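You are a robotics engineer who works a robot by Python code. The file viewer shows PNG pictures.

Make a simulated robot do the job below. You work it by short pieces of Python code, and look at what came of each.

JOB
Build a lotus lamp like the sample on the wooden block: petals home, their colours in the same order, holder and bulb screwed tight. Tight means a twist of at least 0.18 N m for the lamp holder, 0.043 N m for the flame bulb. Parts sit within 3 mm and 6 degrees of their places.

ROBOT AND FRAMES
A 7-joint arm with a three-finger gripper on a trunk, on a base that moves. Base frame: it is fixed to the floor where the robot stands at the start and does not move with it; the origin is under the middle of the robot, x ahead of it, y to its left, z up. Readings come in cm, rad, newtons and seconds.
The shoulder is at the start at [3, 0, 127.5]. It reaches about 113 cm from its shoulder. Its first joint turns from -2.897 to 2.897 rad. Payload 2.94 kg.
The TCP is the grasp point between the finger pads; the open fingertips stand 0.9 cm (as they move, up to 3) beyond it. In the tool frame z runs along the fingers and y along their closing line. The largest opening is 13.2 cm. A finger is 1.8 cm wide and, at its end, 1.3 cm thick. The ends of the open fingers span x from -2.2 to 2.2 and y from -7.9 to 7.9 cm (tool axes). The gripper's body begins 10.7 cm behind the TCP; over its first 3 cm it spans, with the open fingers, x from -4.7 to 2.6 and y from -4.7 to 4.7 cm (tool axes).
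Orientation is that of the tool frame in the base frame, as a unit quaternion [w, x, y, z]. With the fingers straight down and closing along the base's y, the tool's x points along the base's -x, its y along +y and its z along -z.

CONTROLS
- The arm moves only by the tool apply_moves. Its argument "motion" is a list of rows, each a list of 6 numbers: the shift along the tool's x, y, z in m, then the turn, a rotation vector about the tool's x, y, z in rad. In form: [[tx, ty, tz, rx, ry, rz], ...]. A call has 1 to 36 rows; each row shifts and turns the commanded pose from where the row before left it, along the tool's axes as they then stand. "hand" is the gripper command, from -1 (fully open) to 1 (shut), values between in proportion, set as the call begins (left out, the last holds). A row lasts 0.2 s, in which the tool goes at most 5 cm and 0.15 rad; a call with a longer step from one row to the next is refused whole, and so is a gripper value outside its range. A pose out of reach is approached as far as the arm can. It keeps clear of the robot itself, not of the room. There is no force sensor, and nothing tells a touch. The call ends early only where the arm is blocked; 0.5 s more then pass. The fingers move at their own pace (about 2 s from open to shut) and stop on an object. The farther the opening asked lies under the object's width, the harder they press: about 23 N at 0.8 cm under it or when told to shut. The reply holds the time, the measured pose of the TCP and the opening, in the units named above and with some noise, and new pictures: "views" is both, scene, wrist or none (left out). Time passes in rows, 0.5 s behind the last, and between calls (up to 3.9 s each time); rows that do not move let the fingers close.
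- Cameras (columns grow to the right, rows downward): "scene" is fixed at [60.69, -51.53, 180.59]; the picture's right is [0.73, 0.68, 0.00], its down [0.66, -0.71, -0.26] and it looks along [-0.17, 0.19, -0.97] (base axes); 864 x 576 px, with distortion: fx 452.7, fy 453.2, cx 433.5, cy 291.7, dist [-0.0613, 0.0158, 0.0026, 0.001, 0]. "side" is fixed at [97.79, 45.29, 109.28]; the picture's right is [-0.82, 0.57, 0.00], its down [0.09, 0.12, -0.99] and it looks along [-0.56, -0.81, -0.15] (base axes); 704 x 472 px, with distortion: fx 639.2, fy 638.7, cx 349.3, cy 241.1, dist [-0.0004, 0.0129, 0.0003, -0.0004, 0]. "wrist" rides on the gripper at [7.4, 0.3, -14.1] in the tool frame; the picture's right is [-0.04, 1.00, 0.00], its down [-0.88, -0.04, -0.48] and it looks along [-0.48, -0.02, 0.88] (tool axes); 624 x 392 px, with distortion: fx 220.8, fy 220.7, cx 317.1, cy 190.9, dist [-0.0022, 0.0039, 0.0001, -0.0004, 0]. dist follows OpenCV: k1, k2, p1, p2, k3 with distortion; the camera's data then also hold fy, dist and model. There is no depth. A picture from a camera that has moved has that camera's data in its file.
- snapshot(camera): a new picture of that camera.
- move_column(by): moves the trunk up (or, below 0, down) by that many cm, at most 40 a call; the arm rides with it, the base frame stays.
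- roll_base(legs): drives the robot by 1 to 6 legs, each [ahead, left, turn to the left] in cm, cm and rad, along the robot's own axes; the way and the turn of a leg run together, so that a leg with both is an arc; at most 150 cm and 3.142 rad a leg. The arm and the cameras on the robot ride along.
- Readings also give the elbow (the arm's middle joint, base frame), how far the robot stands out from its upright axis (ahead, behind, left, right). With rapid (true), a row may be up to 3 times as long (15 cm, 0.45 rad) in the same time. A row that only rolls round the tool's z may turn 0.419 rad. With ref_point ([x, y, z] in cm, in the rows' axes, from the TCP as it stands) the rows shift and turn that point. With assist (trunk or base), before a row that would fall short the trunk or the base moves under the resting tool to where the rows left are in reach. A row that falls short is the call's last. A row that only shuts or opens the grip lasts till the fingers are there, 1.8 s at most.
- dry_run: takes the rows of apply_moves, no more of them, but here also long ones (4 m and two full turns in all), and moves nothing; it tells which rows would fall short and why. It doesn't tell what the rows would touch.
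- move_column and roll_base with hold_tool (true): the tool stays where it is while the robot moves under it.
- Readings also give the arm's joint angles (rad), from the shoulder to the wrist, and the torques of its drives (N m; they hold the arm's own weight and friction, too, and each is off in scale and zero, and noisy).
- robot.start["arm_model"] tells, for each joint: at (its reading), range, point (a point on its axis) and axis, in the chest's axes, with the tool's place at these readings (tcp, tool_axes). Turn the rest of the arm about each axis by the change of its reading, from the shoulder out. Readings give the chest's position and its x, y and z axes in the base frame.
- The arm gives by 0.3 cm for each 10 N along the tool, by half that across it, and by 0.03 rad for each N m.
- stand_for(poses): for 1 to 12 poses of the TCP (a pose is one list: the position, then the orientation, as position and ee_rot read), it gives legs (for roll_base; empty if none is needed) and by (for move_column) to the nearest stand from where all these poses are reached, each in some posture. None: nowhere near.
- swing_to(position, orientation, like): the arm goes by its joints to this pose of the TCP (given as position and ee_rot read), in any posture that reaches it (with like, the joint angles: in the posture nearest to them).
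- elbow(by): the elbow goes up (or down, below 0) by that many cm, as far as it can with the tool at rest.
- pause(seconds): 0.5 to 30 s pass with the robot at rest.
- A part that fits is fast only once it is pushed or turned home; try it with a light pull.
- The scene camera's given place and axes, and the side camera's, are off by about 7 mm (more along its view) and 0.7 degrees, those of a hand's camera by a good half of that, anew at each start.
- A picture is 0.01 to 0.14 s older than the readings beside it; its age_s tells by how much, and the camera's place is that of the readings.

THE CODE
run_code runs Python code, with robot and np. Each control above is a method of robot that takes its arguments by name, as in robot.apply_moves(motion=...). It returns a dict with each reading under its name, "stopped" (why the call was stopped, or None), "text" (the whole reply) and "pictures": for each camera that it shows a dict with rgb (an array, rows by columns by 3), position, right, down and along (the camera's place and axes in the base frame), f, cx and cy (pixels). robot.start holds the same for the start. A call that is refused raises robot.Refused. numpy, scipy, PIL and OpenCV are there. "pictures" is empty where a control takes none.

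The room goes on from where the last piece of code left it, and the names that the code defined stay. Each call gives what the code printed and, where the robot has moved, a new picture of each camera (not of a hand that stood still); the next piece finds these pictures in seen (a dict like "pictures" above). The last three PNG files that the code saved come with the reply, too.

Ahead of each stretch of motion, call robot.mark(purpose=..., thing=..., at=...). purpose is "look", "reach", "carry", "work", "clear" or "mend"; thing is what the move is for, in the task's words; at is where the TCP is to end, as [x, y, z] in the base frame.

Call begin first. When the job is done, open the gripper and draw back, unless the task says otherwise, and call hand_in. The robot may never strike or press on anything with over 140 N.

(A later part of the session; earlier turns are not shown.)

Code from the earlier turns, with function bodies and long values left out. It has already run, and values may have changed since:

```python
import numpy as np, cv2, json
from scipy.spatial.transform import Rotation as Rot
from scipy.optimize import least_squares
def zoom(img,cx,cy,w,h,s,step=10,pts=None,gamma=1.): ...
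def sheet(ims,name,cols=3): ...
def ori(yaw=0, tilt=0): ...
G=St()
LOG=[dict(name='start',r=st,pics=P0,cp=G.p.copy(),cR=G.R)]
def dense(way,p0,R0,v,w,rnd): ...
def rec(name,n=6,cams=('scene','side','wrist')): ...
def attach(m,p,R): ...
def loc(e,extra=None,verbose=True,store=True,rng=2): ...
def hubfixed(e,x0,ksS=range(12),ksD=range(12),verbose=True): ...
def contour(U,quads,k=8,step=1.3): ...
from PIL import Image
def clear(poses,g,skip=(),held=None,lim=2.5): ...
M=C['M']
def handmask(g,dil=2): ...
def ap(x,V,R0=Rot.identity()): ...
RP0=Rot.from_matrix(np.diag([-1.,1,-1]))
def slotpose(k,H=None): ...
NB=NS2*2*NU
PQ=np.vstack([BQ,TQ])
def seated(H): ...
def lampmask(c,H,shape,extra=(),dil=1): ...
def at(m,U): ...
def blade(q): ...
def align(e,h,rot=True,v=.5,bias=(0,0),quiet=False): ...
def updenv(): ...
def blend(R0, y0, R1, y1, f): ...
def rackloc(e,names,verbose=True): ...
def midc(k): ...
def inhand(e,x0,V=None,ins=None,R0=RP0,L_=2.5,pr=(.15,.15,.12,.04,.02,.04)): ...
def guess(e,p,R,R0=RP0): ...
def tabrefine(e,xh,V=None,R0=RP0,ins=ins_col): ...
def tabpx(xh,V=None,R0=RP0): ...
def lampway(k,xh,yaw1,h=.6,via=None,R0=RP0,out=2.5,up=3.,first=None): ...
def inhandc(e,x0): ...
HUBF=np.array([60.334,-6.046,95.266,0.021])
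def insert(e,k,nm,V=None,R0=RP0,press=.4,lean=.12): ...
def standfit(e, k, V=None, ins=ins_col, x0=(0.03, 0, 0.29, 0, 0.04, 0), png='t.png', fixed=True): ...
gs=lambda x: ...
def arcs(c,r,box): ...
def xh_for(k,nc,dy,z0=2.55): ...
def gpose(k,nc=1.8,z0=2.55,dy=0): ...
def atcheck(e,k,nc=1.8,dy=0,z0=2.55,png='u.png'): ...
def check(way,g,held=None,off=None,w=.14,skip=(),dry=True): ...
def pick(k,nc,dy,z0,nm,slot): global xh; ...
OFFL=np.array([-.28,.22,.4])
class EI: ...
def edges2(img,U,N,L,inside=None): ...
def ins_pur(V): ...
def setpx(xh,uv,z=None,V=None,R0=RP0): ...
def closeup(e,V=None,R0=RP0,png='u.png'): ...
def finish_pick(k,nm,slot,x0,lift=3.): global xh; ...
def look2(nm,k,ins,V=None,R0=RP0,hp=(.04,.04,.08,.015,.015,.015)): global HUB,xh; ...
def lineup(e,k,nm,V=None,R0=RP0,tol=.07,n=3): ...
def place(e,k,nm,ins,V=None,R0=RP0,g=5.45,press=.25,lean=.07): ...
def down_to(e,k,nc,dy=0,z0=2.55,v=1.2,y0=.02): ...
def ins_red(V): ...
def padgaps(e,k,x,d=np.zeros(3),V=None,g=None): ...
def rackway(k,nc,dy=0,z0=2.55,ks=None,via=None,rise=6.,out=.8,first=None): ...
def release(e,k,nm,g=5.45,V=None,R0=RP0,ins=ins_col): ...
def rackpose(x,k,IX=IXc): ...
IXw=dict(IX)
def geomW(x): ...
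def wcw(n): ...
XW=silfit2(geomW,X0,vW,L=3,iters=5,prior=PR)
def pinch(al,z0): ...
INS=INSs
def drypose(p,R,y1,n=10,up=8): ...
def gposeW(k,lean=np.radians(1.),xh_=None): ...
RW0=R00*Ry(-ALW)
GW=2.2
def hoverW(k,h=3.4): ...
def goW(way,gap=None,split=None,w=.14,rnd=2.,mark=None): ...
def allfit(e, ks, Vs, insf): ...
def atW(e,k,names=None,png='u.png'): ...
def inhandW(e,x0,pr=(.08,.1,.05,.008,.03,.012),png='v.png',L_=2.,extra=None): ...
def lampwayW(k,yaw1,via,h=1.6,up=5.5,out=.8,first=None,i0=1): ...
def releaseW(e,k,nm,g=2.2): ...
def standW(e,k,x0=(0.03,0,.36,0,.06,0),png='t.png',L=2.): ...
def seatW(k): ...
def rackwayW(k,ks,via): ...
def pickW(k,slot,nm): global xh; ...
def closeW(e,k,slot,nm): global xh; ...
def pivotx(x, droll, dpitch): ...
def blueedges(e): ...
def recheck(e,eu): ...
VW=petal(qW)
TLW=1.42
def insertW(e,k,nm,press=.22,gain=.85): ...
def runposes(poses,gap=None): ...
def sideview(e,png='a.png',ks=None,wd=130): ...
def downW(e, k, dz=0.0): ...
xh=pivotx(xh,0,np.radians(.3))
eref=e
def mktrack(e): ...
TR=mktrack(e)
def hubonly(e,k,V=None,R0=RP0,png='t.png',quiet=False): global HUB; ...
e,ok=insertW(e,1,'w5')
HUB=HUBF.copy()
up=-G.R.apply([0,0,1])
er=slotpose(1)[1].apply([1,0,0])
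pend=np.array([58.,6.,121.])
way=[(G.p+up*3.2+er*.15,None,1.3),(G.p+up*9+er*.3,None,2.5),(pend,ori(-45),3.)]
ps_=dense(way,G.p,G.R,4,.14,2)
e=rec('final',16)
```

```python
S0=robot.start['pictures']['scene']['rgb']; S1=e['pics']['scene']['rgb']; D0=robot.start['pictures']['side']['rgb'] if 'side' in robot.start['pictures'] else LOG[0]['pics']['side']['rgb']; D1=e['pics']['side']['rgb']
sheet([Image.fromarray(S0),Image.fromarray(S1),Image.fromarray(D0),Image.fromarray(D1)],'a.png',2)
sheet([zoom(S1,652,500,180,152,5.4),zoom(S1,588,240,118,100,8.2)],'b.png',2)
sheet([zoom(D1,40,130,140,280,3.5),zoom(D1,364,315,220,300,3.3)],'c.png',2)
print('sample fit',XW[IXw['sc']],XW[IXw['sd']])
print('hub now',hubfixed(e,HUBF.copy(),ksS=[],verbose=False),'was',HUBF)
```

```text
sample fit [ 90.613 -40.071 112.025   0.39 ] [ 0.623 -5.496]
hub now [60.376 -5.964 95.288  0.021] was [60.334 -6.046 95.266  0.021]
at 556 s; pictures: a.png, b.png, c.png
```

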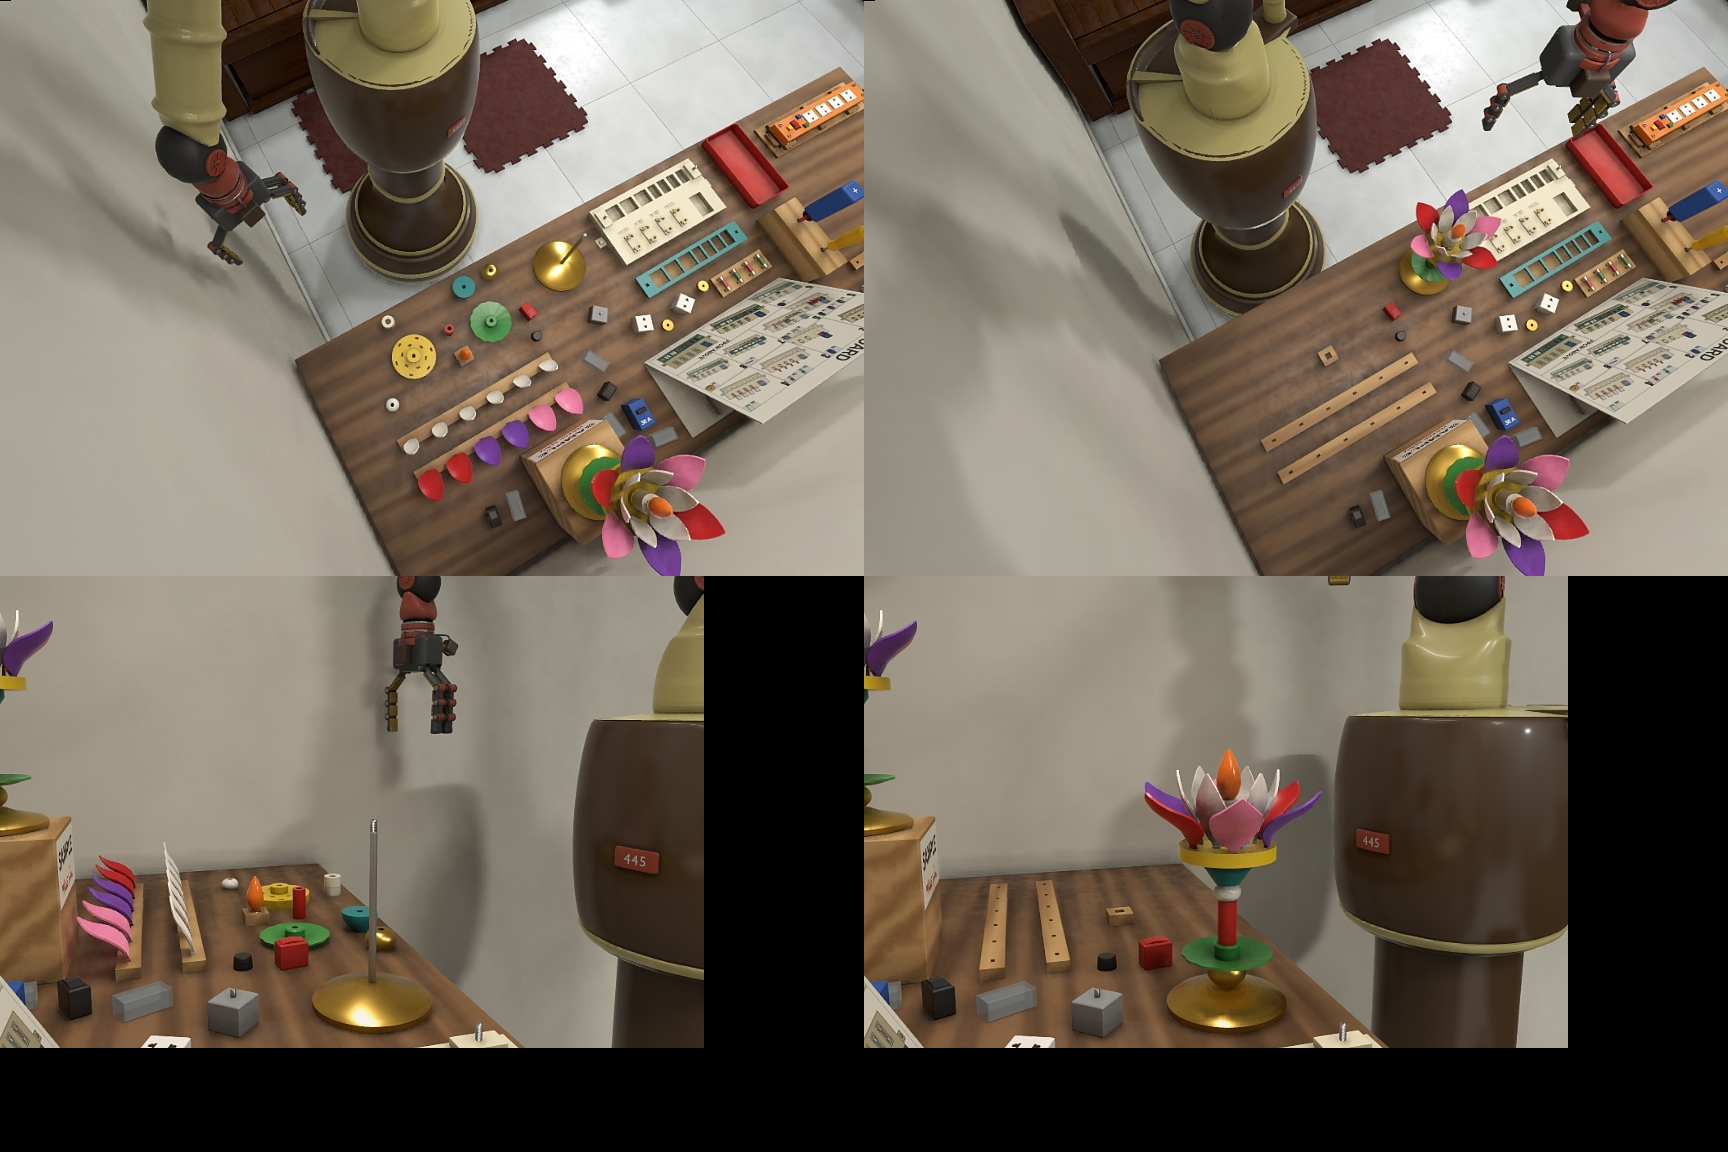

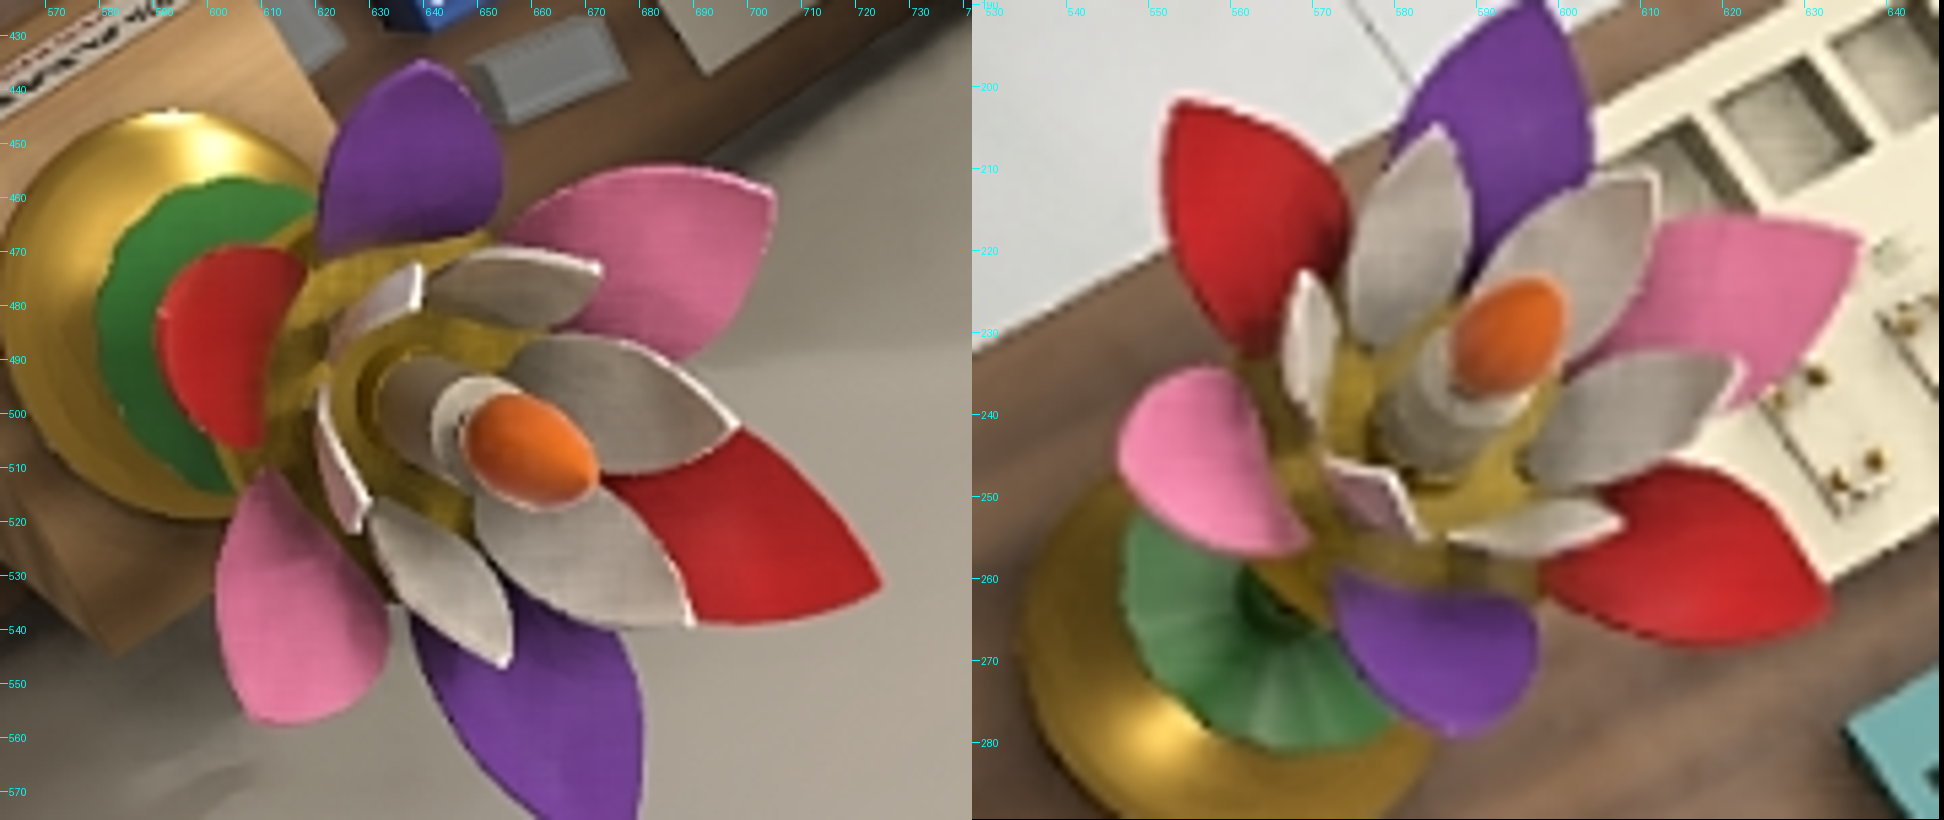

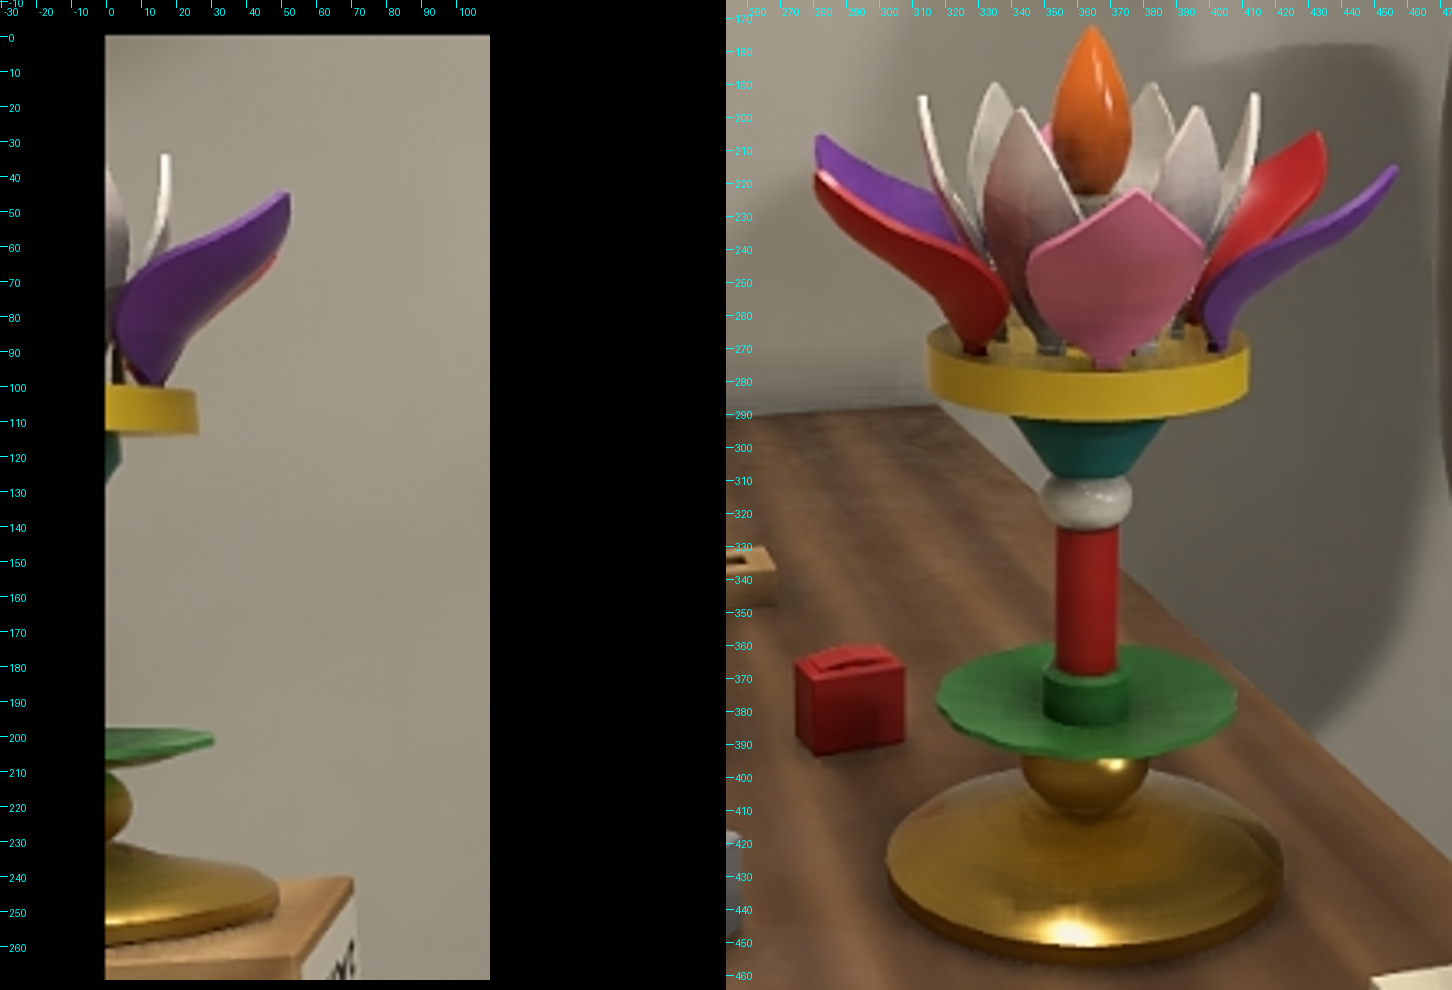

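Request:
hand_in()

```text
Handed in.
```

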